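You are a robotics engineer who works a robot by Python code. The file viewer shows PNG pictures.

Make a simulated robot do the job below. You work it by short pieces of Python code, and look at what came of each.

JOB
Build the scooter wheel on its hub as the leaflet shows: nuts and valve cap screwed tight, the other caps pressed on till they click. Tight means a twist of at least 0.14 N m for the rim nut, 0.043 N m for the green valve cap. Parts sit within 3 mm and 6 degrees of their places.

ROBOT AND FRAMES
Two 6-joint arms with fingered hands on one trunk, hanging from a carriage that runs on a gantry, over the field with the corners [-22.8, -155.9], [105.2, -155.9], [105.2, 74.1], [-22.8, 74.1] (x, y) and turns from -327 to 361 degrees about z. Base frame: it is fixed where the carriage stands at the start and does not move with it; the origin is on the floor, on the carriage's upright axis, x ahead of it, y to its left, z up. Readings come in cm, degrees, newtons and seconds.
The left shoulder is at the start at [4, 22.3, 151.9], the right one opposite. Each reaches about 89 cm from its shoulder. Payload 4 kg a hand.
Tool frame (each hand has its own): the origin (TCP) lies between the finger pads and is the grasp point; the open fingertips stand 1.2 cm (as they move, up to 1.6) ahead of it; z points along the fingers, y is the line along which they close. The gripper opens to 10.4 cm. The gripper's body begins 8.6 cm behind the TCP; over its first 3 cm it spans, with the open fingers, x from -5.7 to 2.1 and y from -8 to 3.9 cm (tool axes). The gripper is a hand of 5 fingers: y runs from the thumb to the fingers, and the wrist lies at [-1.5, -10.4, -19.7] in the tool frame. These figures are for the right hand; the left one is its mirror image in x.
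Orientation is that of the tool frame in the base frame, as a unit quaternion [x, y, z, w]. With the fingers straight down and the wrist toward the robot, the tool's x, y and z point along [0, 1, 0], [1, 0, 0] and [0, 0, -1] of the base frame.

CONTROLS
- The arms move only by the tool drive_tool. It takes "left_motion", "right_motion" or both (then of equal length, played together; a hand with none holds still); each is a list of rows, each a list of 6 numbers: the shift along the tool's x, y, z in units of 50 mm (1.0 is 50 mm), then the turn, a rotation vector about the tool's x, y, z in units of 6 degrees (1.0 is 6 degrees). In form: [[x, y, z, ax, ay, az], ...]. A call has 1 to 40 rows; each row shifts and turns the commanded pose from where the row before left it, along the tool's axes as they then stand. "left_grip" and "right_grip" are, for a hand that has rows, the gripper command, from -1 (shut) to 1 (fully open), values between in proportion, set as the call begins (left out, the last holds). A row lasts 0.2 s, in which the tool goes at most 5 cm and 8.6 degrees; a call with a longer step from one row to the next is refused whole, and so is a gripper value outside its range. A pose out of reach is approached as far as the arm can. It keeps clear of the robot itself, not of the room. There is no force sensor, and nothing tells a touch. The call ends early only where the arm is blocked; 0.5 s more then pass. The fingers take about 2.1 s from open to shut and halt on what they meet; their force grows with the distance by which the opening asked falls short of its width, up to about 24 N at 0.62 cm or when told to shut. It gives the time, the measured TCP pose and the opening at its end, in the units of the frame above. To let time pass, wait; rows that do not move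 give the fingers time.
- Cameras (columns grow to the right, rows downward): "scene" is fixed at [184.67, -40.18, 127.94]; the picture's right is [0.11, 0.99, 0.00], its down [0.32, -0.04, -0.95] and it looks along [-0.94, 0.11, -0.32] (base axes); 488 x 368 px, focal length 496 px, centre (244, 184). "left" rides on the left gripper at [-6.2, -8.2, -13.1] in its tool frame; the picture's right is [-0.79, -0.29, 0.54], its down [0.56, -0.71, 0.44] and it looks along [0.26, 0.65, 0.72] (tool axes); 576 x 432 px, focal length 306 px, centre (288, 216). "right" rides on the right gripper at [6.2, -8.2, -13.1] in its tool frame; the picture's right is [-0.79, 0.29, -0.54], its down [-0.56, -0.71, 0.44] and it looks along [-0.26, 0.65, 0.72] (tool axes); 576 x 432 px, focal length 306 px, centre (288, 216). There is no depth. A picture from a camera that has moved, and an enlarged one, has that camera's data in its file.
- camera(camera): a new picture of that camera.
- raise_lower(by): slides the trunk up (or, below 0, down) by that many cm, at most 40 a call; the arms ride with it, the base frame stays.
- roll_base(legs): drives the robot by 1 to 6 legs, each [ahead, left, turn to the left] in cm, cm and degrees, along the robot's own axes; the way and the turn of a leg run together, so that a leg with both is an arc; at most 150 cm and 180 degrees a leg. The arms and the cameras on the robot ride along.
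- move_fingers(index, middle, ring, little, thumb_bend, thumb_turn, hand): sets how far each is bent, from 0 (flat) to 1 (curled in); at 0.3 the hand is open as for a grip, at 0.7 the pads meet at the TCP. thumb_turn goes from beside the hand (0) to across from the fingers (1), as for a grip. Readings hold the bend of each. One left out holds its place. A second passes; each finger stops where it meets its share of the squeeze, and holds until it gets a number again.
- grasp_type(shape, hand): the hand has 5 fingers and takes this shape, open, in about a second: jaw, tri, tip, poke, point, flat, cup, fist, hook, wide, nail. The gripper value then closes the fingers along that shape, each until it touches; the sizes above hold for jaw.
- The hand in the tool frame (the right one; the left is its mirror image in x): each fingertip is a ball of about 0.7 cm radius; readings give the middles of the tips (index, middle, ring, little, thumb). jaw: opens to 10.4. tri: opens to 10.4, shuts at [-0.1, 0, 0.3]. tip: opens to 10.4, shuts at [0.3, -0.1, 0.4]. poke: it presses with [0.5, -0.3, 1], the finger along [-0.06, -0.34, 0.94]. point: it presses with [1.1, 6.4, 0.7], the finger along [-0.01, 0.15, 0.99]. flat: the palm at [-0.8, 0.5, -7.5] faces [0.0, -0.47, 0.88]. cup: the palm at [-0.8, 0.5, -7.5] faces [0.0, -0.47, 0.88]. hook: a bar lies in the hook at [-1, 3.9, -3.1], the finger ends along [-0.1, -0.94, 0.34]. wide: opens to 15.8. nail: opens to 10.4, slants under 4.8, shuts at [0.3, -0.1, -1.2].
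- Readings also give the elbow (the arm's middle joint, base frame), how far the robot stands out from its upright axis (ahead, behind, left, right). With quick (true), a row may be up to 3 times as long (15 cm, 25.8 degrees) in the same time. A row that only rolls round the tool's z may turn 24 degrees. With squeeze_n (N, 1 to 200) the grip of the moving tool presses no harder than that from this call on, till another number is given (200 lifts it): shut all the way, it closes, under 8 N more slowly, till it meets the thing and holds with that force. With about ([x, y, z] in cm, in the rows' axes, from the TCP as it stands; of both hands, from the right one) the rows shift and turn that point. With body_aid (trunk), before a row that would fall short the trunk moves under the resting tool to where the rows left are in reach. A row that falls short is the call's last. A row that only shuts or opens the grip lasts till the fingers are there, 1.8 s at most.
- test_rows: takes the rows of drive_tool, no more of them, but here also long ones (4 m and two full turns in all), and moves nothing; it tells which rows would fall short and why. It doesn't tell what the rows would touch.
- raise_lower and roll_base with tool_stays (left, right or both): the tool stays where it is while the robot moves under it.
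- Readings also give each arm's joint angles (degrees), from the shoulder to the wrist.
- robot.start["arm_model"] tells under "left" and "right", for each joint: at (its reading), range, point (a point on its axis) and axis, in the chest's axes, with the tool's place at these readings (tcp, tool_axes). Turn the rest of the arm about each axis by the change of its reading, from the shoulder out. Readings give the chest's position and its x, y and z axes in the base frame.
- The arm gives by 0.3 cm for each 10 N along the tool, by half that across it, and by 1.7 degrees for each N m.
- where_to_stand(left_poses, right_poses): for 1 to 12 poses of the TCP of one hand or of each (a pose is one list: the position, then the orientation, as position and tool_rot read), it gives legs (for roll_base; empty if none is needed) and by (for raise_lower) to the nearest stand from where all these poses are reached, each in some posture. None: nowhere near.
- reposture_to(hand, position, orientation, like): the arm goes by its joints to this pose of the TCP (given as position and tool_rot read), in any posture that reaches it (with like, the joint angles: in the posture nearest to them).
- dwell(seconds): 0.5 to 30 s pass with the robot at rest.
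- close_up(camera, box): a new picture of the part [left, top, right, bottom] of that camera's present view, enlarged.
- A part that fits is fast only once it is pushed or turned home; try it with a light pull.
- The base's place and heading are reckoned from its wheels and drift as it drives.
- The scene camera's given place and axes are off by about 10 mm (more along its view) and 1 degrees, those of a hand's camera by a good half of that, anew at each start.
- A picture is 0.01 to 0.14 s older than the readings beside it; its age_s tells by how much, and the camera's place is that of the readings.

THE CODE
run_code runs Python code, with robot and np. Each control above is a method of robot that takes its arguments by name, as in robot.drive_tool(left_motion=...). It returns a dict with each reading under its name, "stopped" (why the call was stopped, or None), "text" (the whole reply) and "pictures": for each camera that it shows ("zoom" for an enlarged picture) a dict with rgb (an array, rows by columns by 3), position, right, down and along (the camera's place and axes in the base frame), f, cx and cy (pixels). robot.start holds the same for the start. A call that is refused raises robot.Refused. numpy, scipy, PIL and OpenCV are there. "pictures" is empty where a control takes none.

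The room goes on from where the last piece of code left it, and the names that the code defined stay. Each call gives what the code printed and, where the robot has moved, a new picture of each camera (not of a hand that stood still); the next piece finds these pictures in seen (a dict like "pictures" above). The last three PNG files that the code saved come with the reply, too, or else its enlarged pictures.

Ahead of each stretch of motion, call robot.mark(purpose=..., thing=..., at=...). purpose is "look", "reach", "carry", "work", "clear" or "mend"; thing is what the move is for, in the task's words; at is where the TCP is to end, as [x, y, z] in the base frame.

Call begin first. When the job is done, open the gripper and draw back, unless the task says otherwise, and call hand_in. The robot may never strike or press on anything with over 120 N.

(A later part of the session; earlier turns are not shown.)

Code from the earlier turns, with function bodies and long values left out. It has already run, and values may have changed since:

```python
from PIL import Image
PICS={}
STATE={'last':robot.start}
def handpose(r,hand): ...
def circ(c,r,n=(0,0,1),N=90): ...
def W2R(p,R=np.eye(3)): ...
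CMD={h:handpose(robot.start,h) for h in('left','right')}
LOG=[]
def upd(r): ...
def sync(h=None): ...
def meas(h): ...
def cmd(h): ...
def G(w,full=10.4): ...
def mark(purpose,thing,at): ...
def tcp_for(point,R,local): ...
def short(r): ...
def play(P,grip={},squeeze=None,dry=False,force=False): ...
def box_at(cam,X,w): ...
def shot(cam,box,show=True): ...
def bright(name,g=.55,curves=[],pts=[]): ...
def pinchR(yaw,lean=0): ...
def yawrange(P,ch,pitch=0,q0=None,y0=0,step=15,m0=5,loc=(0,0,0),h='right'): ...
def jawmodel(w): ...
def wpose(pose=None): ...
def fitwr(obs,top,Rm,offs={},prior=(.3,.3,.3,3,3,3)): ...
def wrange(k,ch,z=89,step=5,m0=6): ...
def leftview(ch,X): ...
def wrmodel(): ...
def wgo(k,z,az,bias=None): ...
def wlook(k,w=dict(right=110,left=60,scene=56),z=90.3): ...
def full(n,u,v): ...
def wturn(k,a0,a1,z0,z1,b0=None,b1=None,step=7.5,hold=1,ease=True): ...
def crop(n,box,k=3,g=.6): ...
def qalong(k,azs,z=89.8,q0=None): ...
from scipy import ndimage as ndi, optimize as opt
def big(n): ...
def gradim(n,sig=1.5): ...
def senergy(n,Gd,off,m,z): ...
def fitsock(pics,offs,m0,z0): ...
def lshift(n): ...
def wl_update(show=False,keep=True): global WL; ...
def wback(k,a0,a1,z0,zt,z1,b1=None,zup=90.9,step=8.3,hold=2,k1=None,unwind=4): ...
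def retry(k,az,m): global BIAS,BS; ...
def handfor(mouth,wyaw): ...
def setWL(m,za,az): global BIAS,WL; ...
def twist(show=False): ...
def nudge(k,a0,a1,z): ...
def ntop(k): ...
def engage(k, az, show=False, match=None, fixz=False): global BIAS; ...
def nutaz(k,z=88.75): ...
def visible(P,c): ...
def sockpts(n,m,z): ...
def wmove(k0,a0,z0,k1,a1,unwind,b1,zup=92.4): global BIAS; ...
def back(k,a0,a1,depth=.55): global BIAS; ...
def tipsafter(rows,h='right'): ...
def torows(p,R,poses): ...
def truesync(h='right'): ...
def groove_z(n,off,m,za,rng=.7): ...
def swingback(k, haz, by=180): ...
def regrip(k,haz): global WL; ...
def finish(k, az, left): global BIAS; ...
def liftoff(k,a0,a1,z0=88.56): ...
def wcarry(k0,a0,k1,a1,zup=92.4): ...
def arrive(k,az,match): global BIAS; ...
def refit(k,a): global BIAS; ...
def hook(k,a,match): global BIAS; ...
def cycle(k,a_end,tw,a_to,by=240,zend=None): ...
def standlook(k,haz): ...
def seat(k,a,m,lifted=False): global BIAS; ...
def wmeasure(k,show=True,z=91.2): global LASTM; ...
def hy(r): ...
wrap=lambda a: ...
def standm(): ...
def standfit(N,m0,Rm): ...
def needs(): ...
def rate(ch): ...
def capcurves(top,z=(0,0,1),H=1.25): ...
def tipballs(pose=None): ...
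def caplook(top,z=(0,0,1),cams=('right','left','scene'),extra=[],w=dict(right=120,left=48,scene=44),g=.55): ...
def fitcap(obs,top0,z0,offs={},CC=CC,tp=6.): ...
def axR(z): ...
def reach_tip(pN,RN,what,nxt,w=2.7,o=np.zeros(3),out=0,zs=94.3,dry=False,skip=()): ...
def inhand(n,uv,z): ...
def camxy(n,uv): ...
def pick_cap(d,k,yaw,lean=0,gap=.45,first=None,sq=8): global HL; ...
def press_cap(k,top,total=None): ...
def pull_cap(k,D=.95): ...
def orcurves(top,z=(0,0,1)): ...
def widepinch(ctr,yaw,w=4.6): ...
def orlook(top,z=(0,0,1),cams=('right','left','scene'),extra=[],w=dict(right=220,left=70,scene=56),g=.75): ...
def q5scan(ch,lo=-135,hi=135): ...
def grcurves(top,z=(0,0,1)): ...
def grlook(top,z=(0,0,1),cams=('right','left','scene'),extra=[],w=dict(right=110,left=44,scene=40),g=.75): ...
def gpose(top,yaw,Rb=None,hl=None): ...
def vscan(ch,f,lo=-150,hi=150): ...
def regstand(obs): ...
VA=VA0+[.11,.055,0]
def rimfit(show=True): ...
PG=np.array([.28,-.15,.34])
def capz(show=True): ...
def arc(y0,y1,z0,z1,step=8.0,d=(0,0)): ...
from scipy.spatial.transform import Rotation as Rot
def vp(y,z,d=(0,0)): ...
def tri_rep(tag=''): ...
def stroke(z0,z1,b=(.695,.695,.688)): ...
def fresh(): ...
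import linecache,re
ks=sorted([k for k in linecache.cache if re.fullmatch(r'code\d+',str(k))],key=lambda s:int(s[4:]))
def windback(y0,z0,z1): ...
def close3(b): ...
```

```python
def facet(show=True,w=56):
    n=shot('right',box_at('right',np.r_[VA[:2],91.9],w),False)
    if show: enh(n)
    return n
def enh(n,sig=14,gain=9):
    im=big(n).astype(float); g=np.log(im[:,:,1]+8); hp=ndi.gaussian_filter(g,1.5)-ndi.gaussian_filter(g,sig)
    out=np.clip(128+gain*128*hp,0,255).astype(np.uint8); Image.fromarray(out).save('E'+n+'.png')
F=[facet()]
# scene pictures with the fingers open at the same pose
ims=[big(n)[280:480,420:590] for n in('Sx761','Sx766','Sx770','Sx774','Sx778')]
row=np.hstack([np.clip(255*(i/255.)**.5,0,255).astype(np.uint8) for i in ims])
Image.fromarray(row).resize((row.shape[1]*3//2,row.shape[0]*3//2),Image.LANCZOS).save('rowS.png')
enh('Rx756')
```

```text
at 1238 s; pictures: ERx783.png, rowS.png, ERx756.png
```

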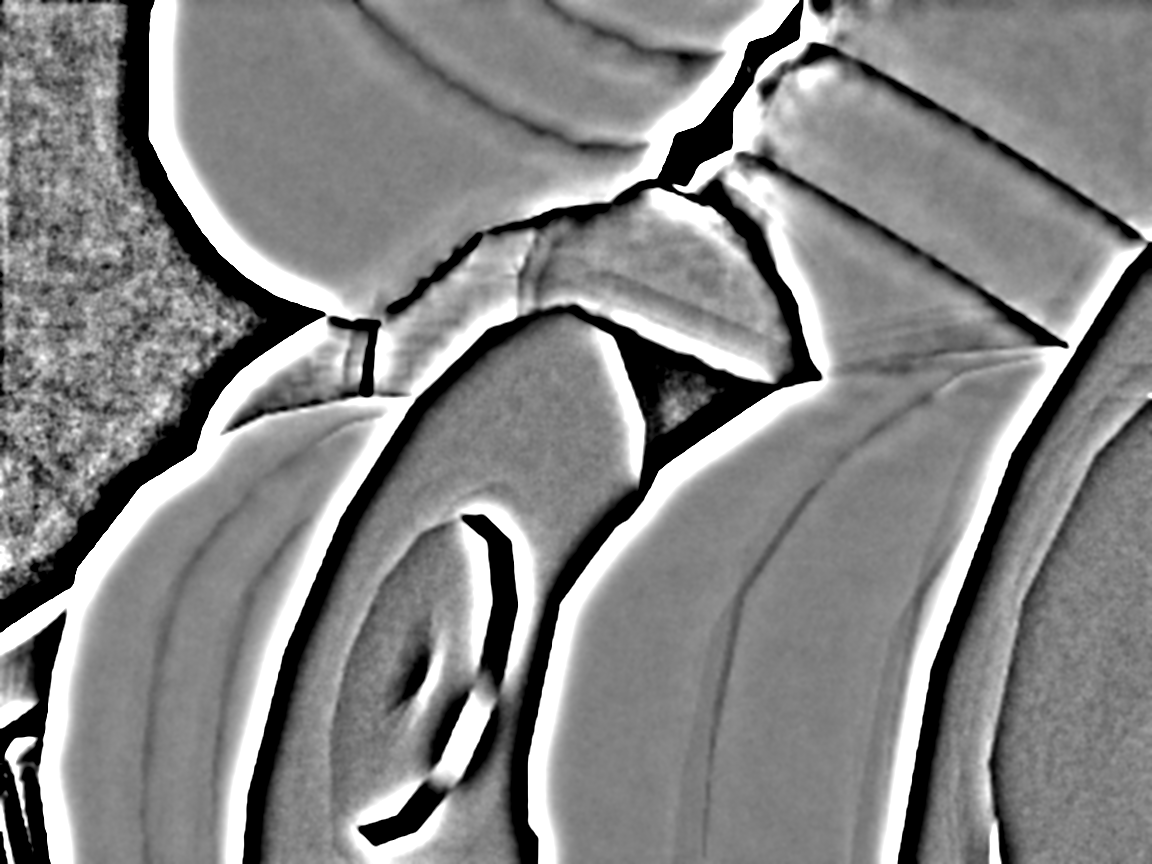

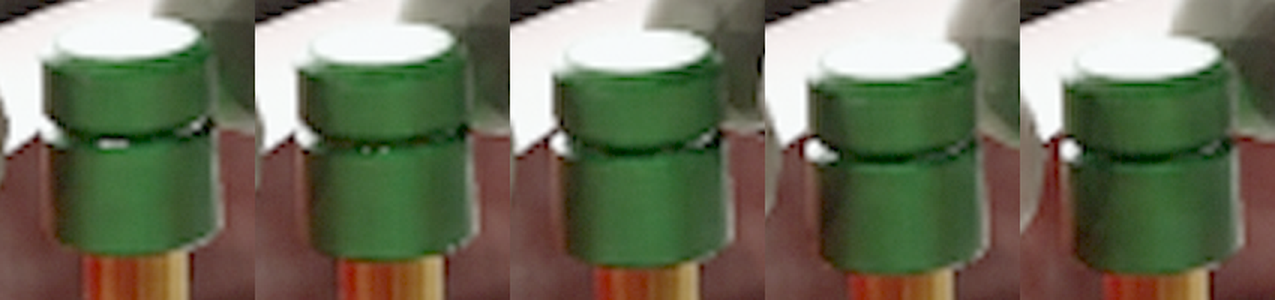

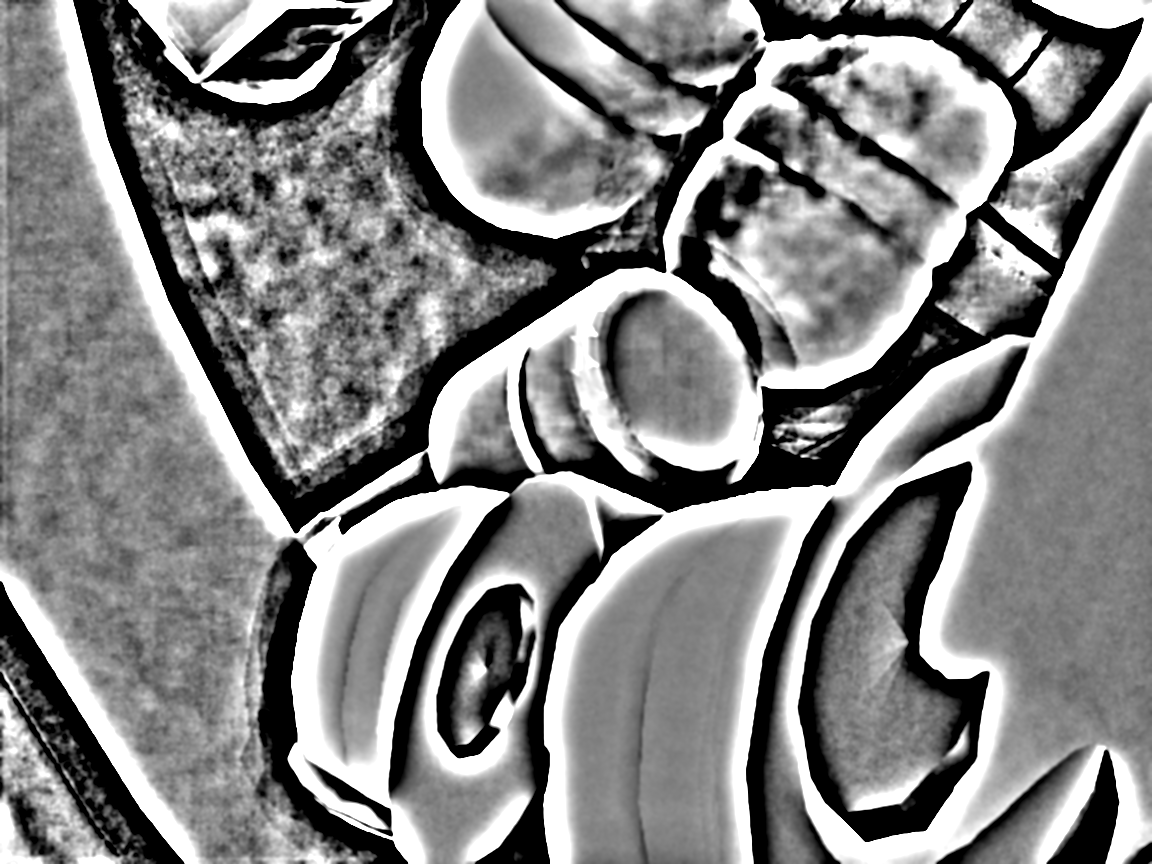

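```python
import time
TB=[262,240,358,336-24]
def tshot():
    n=shot('right',[255,245,351,317],False); return n
def qturn(y0,steps,z):
    ys=y0-np.cumsum(steps); P=[vp(y,z) for y in ys]
    r=upd(robot.drive_tool(right_motion=torows(*cmd('right'),P),quick=True))
    if r['stopped'] or short(r): print(r['stopped'],short(r)); sync('right')
    else: CMD['right']=W2R(*P[-1])
    return ys[-1]
n0=tshot()
mark('work','green valve cap',vp(5,91.56)[0])
y=qturn(70,[15,20,20,10],91.56)
t0=time.time(); NS=[]
for i in range(4): NS.append((tshot(),round(time.time()-t0,2)))
tri_rep('fast'); print(STATE['last']['right_bend'],y,NS,[PICS[n].get('age_s') for n,_ in NS])
ims=[np.clip(255*(PICS[n]['rgb']/255.)**.7,0,255).astype(np.uint8) for n in[n0,NS[0][0],NS[1][0],NS[3][0]]]
Image.fromarray(np.vstack([np.hstack(ims[:2]),np.hstack(ims[2:])])).save('th.png')
```

```text
fast 1239.0 w 0.17 I [0.59 0.67 0.44] M [-1.    0.73  0.45] T [ 0.19 -0.93  0.34] | dist to axis [np.float64(0.99), np.float64(0.97), np.float64(1.15)] z [np.float64(91.64), np.float64(91.61), np.float64(91.63)] | meas-cmd [-0.08  0.06  0.13] rot [-0.05  0.05 -0.04] axis in tool [-0.24  0.13  0.41]
[0.7, 0.7, 0.95, 0.96, 0.7, 1.0] 5 [('Rx785', 1.01), ('Rx786', 1.4), ('Rx787', 1.72), ('Rx788', 2.09)] [0.019, 0.019, 0.019, 0.019]
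at 1239 s; pictures: scene, right, th.png
```

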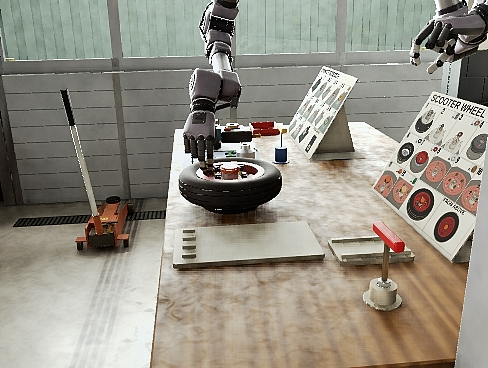

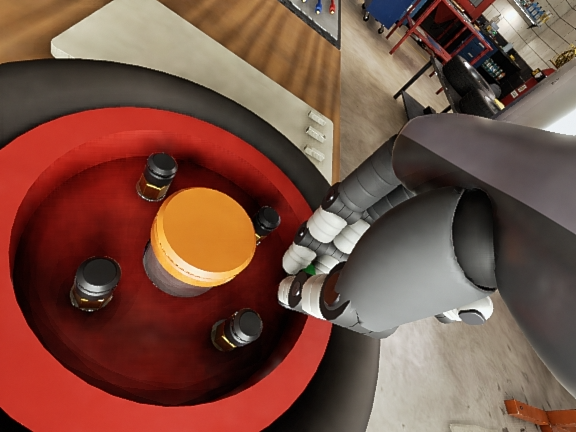

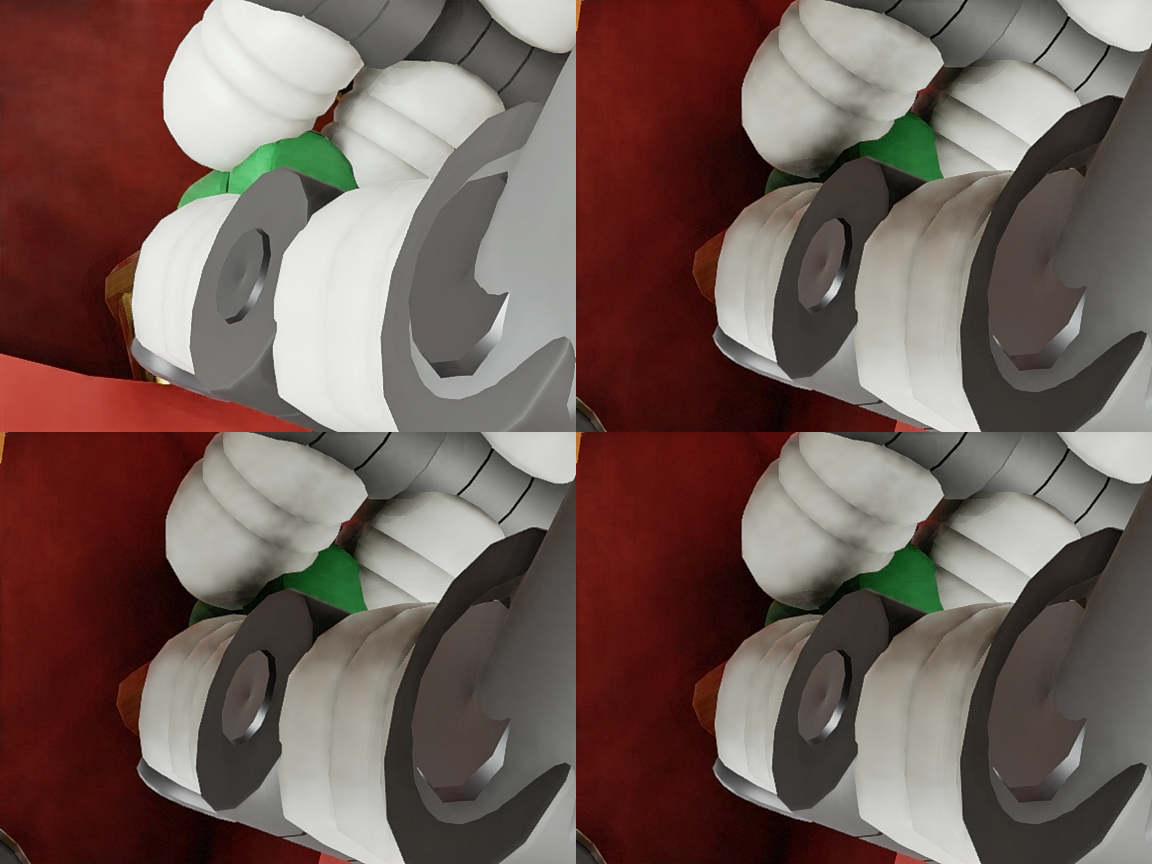

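```python
import cv2
def sshot(): return shot('scene',[187,146,235,182],False)
def reg(n0,n1,box):
    a=np.log(PICS[n0]['rgb'].astype(np.float32).mean(2)+10); b=np.log(PICS[n1]['rgb'].astype(np.float32).mean(2)+10)
    x0,y0,x1,y1=[v//2 for v in box]; m=25
    X0,Y0=max(0,x0-m),max(0,y0-m); s=cv2.matchTemplate(b[Y0:y1+m,X0:x1+m],a[y0:y1,x0:x1],cv2.TM_CCOEFF_NORMED)
    i,j=np.unravel_index(s.argmax(),s.shape); f=lambda l,c,r:(l-r)/(2*(l-2*c+r))
    di=f(*s[i-1:i+2,j]) if 0<i<s.shape[0]-1 else 0; dj=f(*s[i,j-1:j+2]) if 0<j<s.shape[1]-1 else 0
    return np.array([X0+j+dj-x0,Y0+i+di-y0]),s.max()
S=[sshot()]; Rr_=[tshot()]; TT_=[STATE['last']['clock']]
bright(S[0],.7,[])
mark('work','green valve cap',vp(5,91.31)[0])
play({'right':[vp(5,91.31)]}); tri_rep('pressed'); S.append(sshot()); Rr_.append(tshot()); TT_.append(STATE['last']['clock'])
upd(robot.dwell(seconds=1.0)); tri_rep('1 s'); S.append(sshot()); Rr_.append(tshot()); TT_.append(STATE['last']['clock'])
bright(S[-1],.7,[])
ims=[np.clip(255*(PICS[n]['rgb']/255.)**.7,0,255).astype(np.uint8) for n in Rr_+Rr_[-1:]]
Image.fromarray(np.vstack([np.hstack(ims[:2]),np.hstack(ims[2:])])).save('th.png'); print(S,Rr_,TT_)
```

```text
pressed 1239.7 w 0.21 I [0.6  0.81 0.49] M [-1.    0.73  0.45] T [ 0.19 -0.93  0.34] | dist to axis [np.float64(0.87), np.float64(1.14), np.float64(1.13)] z [np.float64(91.38), np.float64(91.39), np.float64(91.41)] | meas-cmd [-0.17 -0.16  0.16] rot [-0.05  0.05  0.05] axis in tool [0.   0.18 0.43]
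1 s 1240.7 w 0.25 I [0.61 0.76 0.42] M [-1.    0.73  0.45] T [ 0.19 -0.93  0.34] | dist to axis [np.float64(0.85), np.float64(1.14), np.float64(1.12)] z [np.float64(91.41), np.float64(91.35), np.float64(91.37)] | meas-cmd [-0.16 -0.16  0.12] rot [-0.06  0.05  0.12] axis in tool [-0.    0.17  0.4 ]
['Sx789', 'Sx791', 'Sx793'] ['Rx790', 'Rx792', 'Rx794'] [1239.0, 1239.7, 1240.7]
at 1241 s; pictures: scene, Sx789.png, Sx793.png, th.png
```

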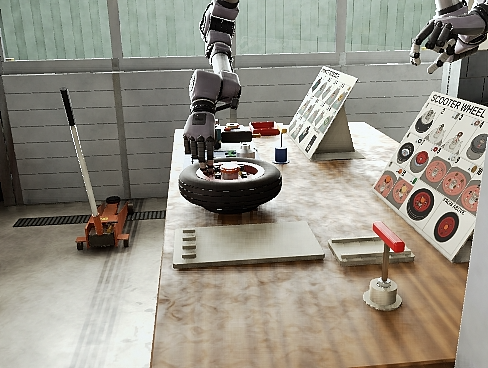

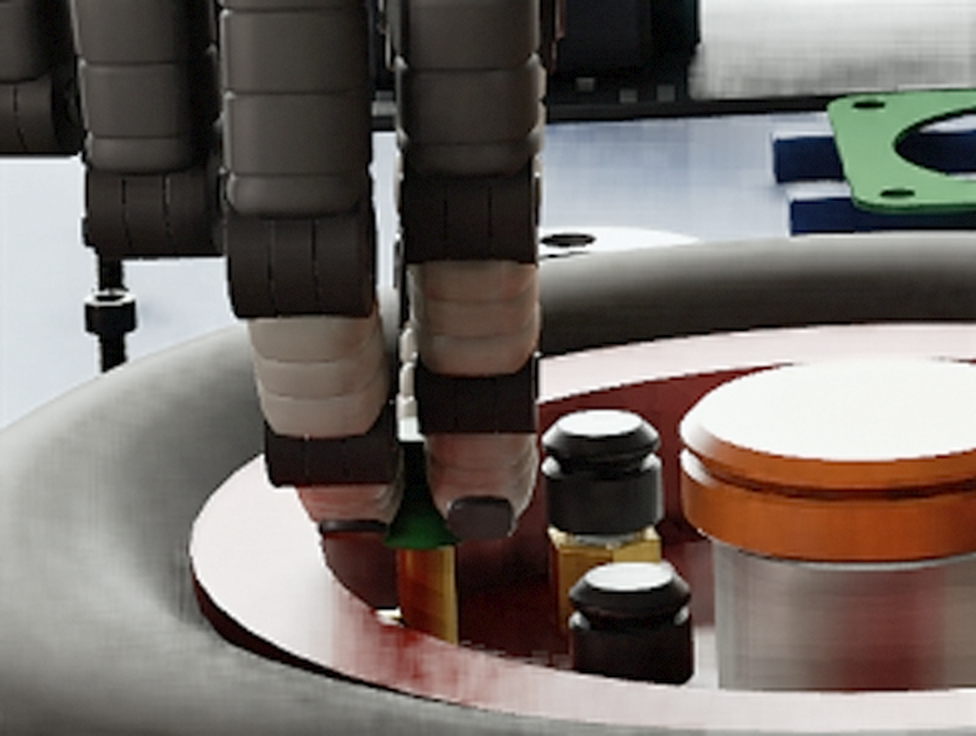

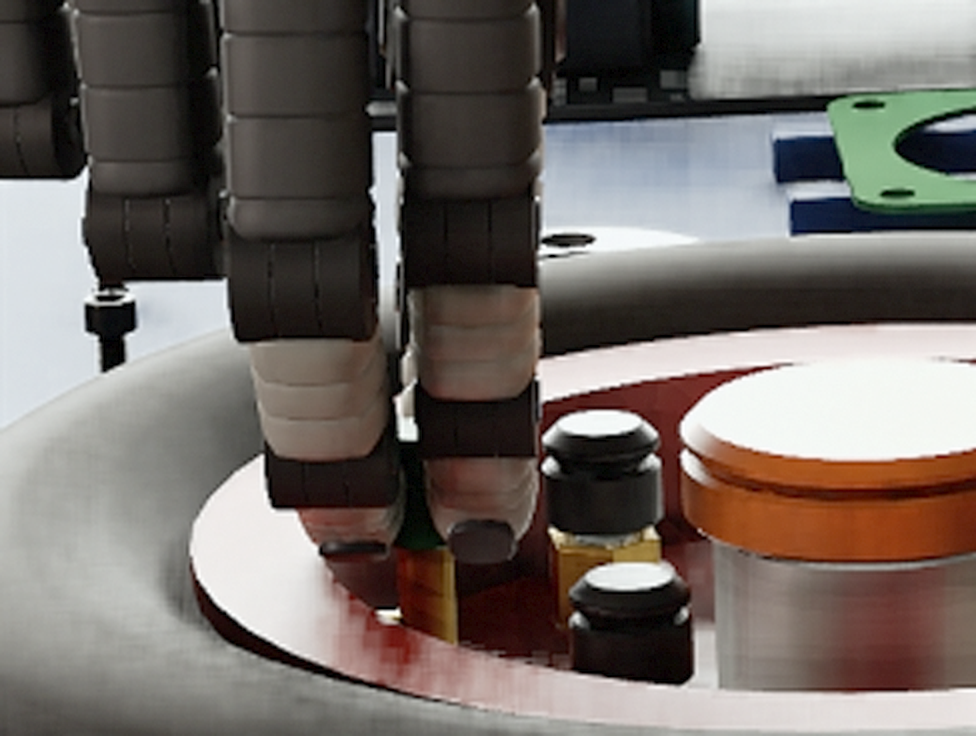

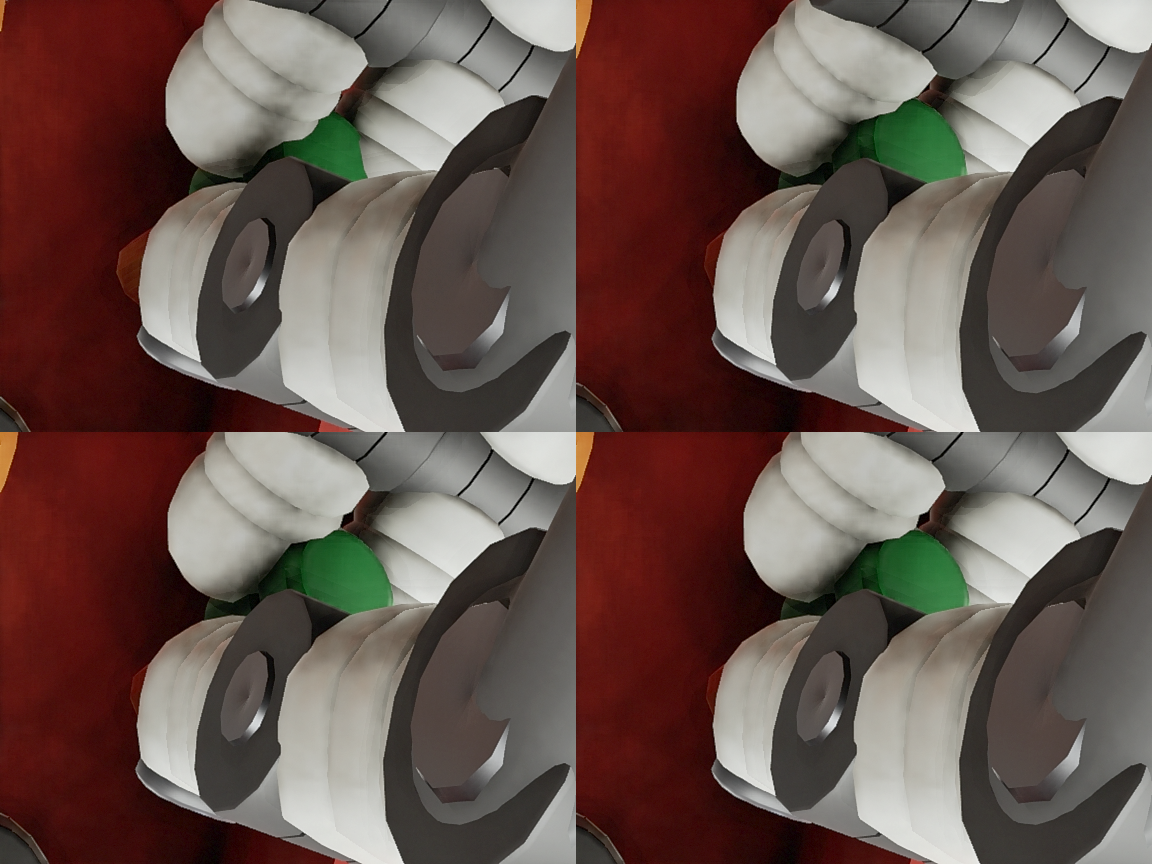

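```python
for nm,bx in dict(knuckle=(90,130,200,260),midPIP=(235,170,375,330),idxPIP=(405,140,540,280),midDIP=(268,420,392,490),idxnail=(440,485,520,540),rim=(190,480,260,620)).items():
    print(nm,[(np.round(reg(S[0],n,bx)[0]*2/81,3),round(float(reg(S[0],n,bx)[1]),2)) for n in S[1:]])
L_=[tshot() for i in range(5)]
for n in L_[1:]:
    print(n,[np.round(reg(L_[0],n,bx)[0]*.0085,3) for bx in((330,100,520,340),(700,120,960,300),(380,400,560,700),(560,190,800,330))])
print(PICS[L_[0]].keys())
r=robot.camera(camera='right'); print(r['text'][:600], r['taken'])
```

```text
knuckle [(array([0.02, 0.24]), 0.94), (array([0.02, 0.29]), 0.91)]
midPIP [(array([0.  , 0.24]), 0.96), (array([0.01, 0.29]), 0.95)]
idxPIP [(array([0.02, 0.17]), 0.94), (array([0.01, 0.3 ]), 0.96)]
midDIP [(array([0.01, 0.23]), 0.96), (array([0.01, 0.28]), 0.97)]
idxnail [(array([0.  , 0.29]), 0.81), (array([0.  , 0.28]), 0.83)]
rim [(array([ 0., -0.]), 1.0), (array([-0., -0.]), 0.99)]
Rx796 [array([-0., -0.]), array([-0.,  0.]), array([-0.,  0.]), array([ 0., -0.])]
Rx797 [array([-0.,  0.]), array([-0.,  0.]), array([-0., -0.]), array([ 0., -0.])]
Rx798 [array([-0., -0.]), array([-0.,  0.]), array([-0.,  0.]), array([ 0., -0.])]
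Rx799 [array([-0.,  0.]), array([-0.,  0.]), array([-0.,  0.]), array([ 0., -0.])]
dict_keys(['position', 'right', 'down', 'along', 'f', 'cx', 'cy', 'age_s', 'rgb', 'cam', 'scale', 'stand', 'clock', 'hand'])
taken
at 1241 s; pictures: 2322_zoom.png, 2323_zoom.png, 2324_zoom.png
```

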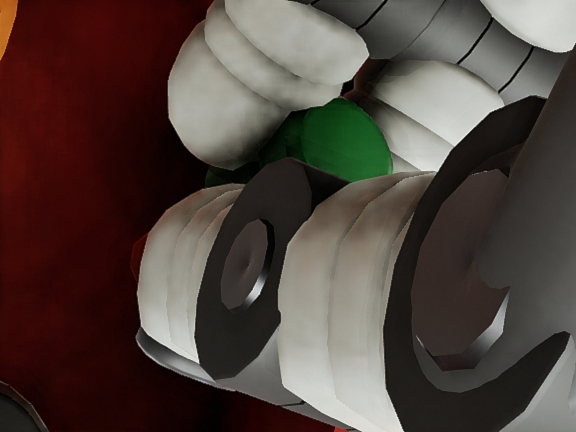

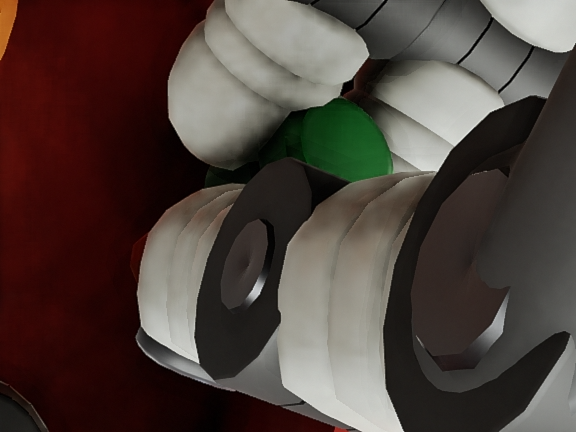

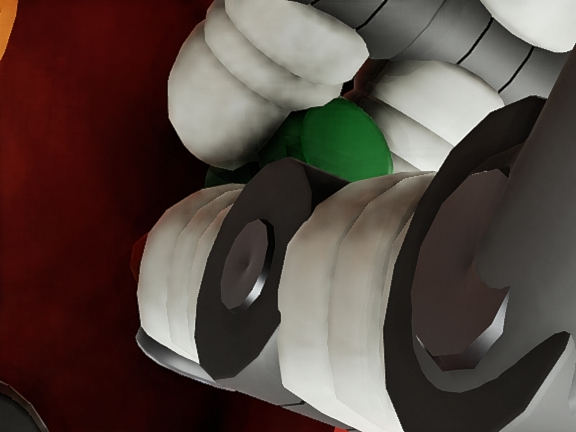

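```python
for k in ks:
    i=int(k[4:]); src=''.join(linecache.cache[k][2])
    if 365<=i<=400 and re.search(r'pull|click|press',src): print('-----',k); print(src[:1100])
for i in range(379,412):
    L=LOG[i]; p,R_=handpose(L,'right'); T=np.array(L['right_fingertips'])
    print(i,L['clock'],L['right_grip_width'],'tcp z %.2f'%p[2],'ball z %.2f %.2f'%((p+R_@T[0])[2],(p+R_@T[4])[2]))
```

```text
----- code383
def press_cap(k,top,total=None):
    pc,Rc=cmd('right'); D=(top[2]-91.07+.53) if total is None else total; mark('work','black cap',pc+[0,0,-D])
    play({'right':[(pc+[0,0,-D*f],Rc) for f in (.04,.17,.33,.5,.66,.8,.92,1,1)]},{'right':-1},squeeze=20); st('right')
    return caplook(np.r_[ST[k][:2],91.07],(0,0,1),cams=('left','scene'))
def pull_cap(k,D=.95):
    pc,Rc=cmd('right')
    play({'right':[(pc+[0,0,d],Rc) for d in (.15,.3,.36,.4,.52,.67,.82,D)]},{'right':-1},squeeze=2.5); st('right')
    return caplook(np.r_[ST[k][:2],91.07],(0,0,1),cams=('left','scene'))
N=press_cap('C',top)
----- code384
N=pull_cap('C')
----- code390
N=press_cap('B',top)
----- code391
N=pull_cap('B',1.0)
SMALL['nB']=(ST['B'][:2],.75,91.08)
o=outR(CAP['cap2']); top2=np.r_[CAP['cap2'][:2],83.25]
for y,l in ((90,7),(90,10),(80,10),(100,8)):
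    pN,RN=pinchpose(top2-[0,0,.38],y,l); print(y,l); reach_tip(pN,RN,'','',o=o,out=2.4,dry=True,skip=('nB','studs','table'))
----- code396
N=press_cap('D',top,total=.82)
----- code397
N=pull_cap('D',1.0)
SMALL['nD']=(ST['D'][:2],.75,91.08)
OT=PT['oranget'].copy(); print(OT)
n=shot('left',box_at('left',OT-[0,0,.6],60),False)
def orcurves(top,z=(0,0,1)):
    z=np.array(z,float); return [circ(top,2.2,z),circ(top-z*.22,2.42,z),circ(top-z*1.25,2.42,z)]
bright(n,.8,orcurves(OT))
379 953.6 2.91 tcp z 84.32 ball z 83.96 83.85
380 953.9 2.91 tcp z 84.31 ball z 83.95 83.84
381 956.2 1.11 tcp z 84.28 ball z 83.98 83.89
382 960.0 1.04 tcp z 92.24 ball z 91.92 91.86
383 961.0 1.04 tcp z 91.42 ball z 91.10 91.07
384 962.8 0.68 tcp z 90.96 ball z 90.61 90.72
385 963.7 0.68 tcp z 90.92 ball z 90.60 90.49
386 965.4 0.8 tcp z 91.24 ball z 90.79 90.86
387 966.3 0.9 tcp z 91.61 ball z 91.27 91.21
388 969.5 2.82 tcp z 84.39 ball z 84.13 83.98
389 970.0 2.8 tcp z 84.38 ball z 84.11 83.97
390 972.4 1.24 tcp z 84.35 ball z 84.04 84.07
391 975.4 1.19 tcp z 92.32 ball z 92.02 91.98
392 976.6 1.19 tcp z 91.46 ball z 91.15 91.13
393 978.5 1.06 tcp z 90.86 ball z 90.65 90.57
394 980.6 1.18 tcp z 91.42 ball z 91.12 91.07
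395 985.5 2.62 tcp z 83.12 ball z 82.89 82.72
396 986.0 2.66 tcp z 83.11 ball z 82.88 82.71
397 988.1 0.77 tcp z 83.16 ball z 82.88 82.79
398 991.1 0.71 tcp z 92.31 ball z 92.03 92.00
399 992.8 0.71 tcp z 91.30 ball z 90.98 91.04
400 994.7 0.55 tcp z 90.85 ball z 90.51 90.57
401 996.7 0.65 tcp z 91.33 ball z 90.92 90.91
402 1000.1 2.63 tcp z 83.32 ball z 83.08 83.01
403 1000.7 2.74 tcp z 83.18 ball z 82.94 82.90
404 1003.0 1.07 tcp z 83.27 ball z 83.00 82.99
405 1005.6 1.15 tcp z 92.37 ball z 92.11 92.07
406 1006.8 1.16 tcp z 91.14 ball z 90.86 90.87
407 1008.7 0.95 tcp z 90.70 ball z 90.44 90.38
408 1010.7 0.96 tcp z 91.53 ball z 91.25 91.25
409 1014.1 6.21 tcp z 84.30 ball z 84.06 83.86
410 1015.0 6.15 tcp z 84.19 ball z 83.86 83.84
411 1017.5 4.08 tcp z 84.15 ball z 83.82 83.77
at 1241 s; pictures: none, as the robot has not moved
```

```python
BX=dict(knuckle=(90,150,200,280),midPIP=(235,190,375,350),idxPIP=(405,160,540,300),midDIP=(268,440,392,512),idxnail=(440,505,520,562))
def cmpS(a,L):
    for nm,bx in BX.items(): print(nm,[np.round(reg(a,n,bx)[0]*2/81/np.array([1,.95]),3).tolist() for n in L])
S2=[sshot()]
mark('work','green valve cap',vp(5,91.56)[0])
play({'right':[vp(5,91.56)]}); tri_rep('pulled'); S2.append(sshot())
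upd(robot.dwell(seconds=1.0)); tri_rep('1 s'); S2.append(sshot())
cmpS(S2[0],S2[1:]); bright(S2[-1],.7,[])
```

```text
pulled 1241.3 w 0.33 I [0.61 0.76 0.42] M [-1.    0.73  0.45] T [ 0.32 -0.96  0.27] | dist to axis [np.float64(1.17), np.float64(1.0), np.float64(1.16)] z [np.float64(91.58), np.float64(91.52), np.float64(91.61)] | meas-cmd [0.04 0.09 0.04] rot [-0.05  0.05  0.05] axis in tool [-0.29  0.02  0.37]
1 s 1242.3 w 0.44 I [0.66 0.93 0.43] M [-1.    0.73  0.45] T [ 0.32 -0.96  0.27] | dist to axis [np.float64(1.18), np.float64(1.16), np.float64(1.06)] z [np.float64(91.78), np.float64(91.72), np.float64(91.81)] | meas-cmd [ 0.01 -0.11  0.24] rot [-0.05  0.05  0.05] axis in tool [-0.09  0.02  0.37]
knuckle [[-0.045, -0.183], [-0.124, -0.32]]
midPIP [[-0.041, -0.176], [-0.119, -0.317]]
idxPIP [[-0.032, -0.18], [-0.107, -0.311]]
midDIP [[-0.04, -0.173], [-0.12, -0.311]]
idxnail [[-0.027, -0.16], [-0.109, -0.259]]
at 1242 s; pictures: scene, right, Sx802.png
```

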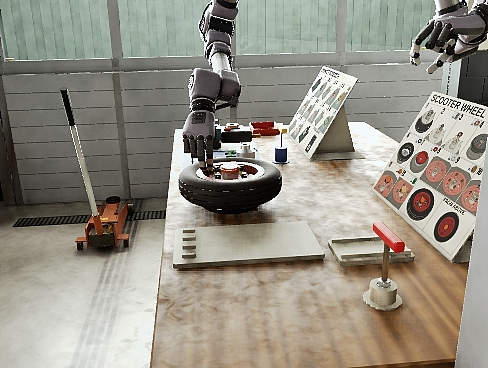

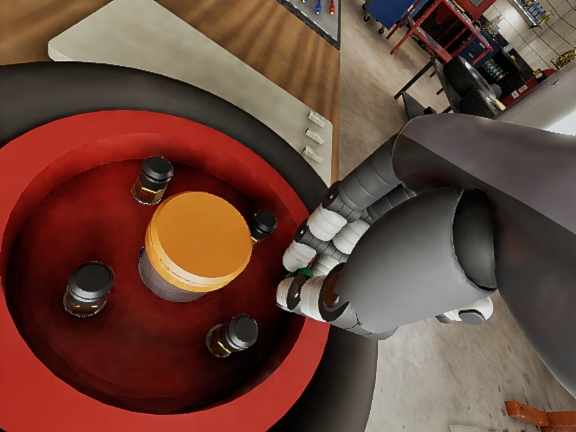

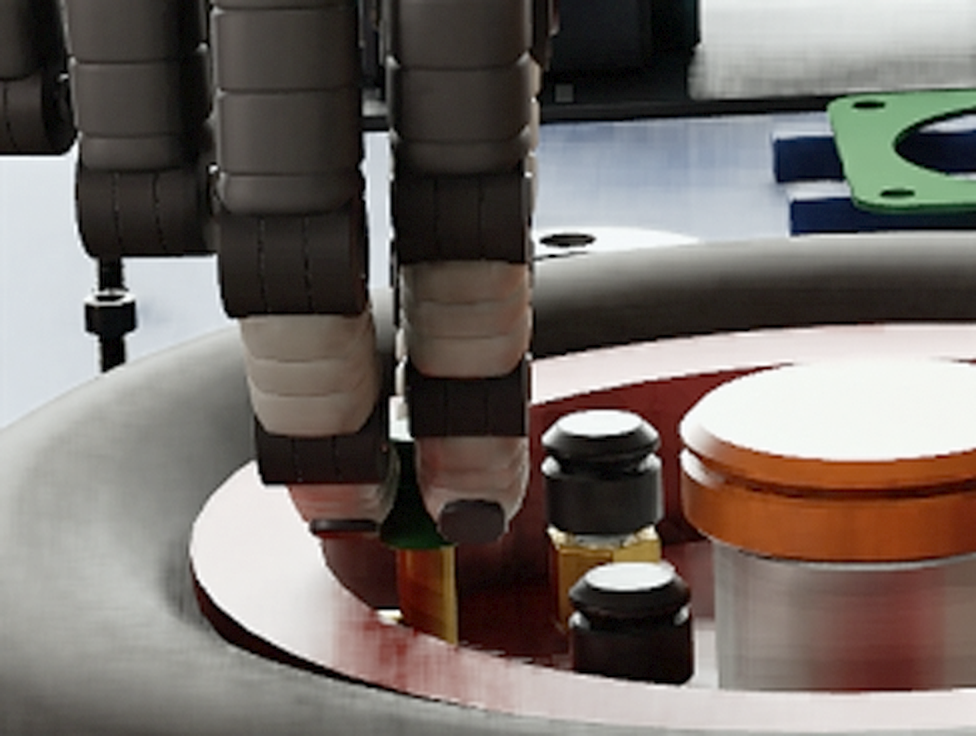

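```python
def vt(y,z,d=(0,0)): Rr=pinchR(y,0); return tcp_for(np.r_[VA[:2]+np.array(d),z],Rr,PG),Rr
def tip_rep(tag=''):
    r=STATE['last']; p,R_=meas('right'); T=np.array(r['right_fingertips']); B=[p+R_@T[i] for i in(0,4)]; pc,Rc=cmd('right')
    print(tag,r['clock'],'w',r['right_grip_width'],'I',T[0],'T',T[4],'d %.2f'%np.linalg.norm(T[0]-T[4]),'| mid-axis',((B[0]+B[1])/2-np.r_[VA[:2],0]).round(2),'z',[float(b[2].round(2)) for b in B],
      '| meas-cmd',(p-pc).round(2),'rot',np.degrees(Rot.from_matrix(R_@Rc.T).as_rotvec()).round(2))
mark('reach','green valve cap',vt(25,91.5)[0])
upd(robot.move_fingers(index=.63,middle=.63,thumb_bend=.635,hand='right'))
P=[vp(5,91.9),vp(7,92.6),vp(11,93.4),vt(17,94.2),vt(22,94.6),vt(25,94.7)]
play({'right':P}); t=capz(False)
upd(robot.grasp_type(shape='tip',hand='right'))
play({'right':[vt(25,zz) for zz in np.linspace(94.65,93.6,8)]},{'right':G(2.0)},squeeze=200)
tip_rep('above')
if STATE['last']['right_grip_width']>2.5: raise RuntimeError('still open')
play({'right':[vt(25,zz) for zz in (93.2,92.6,92.05,91.7,91.52)]})
tip_rep('down')
p,R_=meas('right'); T=np.array(STATE['last']['right_fingertips']); ex=[circ(p+R_@T[i],.08,(0,0,1)) for i in(0,4)]
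grlook(np.r_[VA[:2],92.1],cams=('right','scene','left'),extra=ex)
```

```text
Sx803 edge row 463.1 cap bottom 90.724 top 92.104
above 1249.4 w 1.88 I [0.72 1.53 0.45] T [-0.05 -1.68  0.36] d 3.30 | mid-axis [ 0.24  0.04 93.43] z [93.51, 93.36] | meas-cmd [ 0.18 -0.03 -0.11] rot [ 0.09 -0.13  0.02]
down 1250.6 w 1.93 I [0.72 1.53 0.45] T [ 0.03 -1.77  0.22] d 3.38 | mid-axis [-0.06 -0.   91.63] z [91.64, 91.62] | meas-cmd [-0.07 -0.1   0.1 ] rot [ 0.09 -0.13  0.02]
['Rx804', 'Sx805', 'Lx806'] [[646.0, 391.0], [502.0, 318.0], [454.0, 418.0]]
at 1251 s; pictures: scene, right, Rx804.png, Sx805.png, Lx806.png
```

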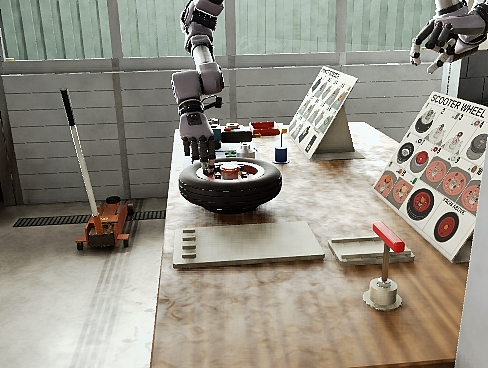

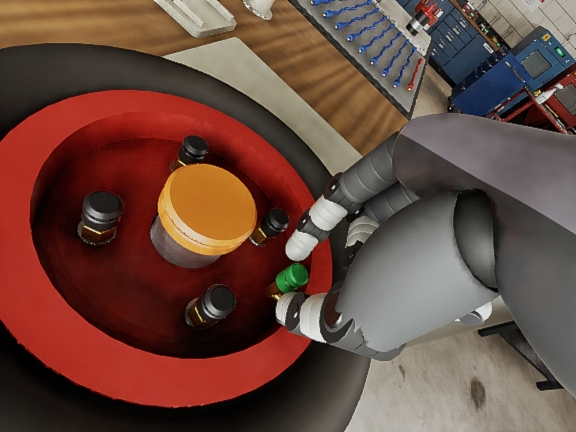

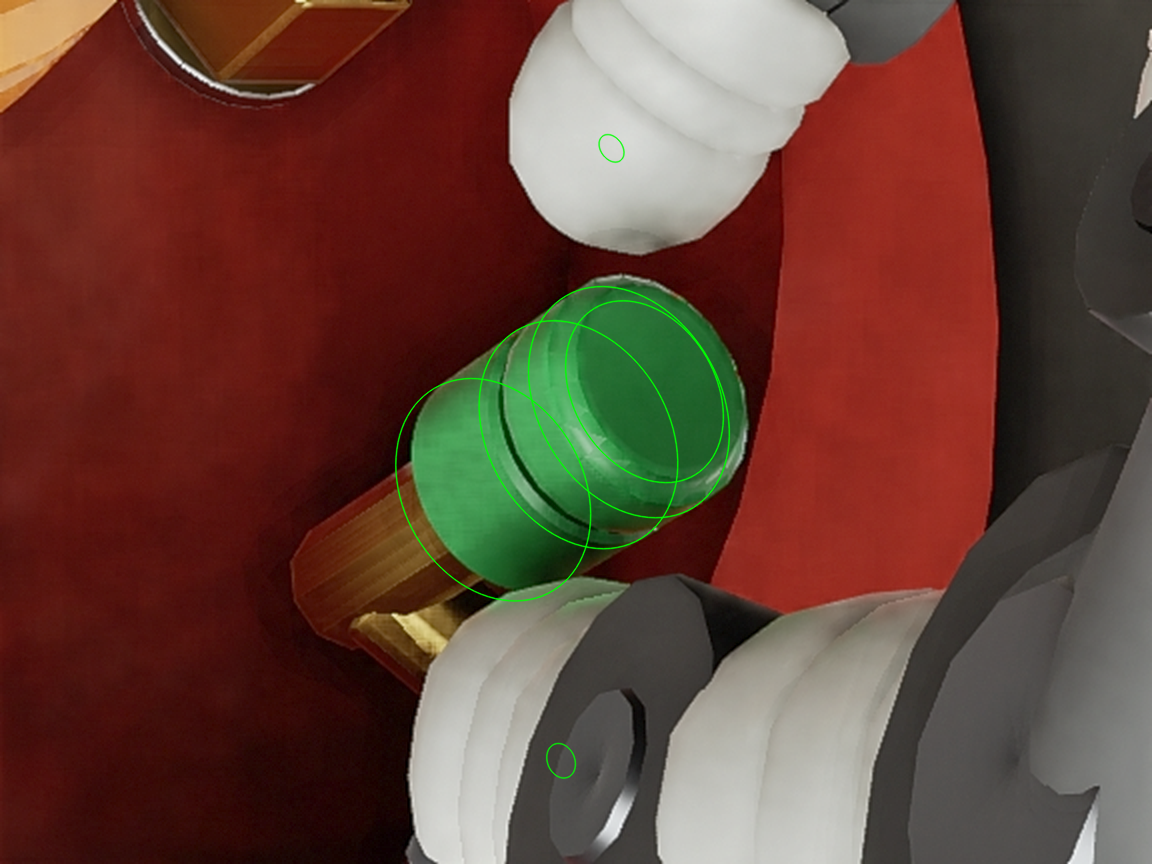

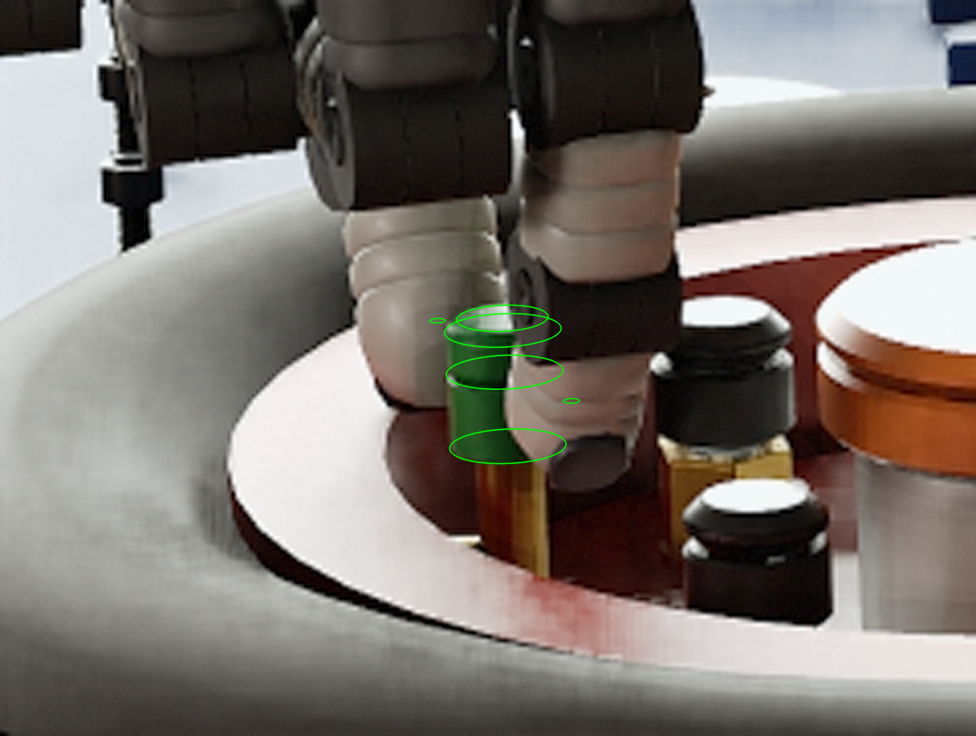

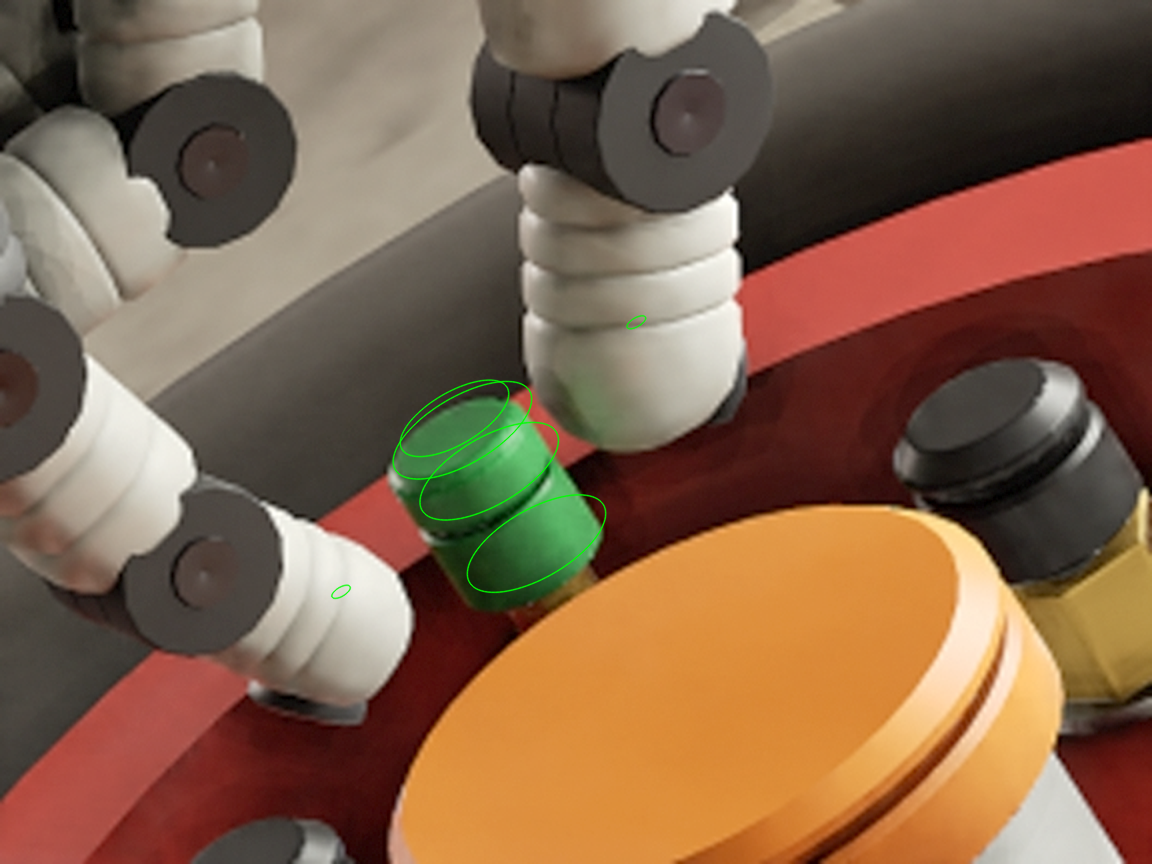

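```python
D=np.array([-.02,.09])
play({'right':[vt(25,91.54,D)]*3}); tip_rep('centred')
p,R_=meas('right'); T=np.array(STATE['last']['right_fingertips']); ex=[circ(p+R_@T[i],.68,(1,0,.32)) for i in(0,4)]
N=grlook(np.r_[VA[:2],92.1],cams=('right','scene','left'),extra=ex,w=dict(right=110,left=44,scene=30))
```

```text
centred 1251.3 w 1.92 I [0.72 1.53 0.45] T [ 0.03 -1.77  0.22] d 3.38 | mid-axis [ 0.06  0.19 91.56] z [91.56, 91.55] | meas-cmd [ 0.07 -0.    0.01] rot [ 0.   -0.06  0.02]
['Rx807', 'Sx808', 'Lx809'] [[647.0, 374.0], [507.0, 287.0], [453.0, 418.0]]
at 1251 s; pictures: scene, Rx807.png, Sx808.png, Lx809.png
```

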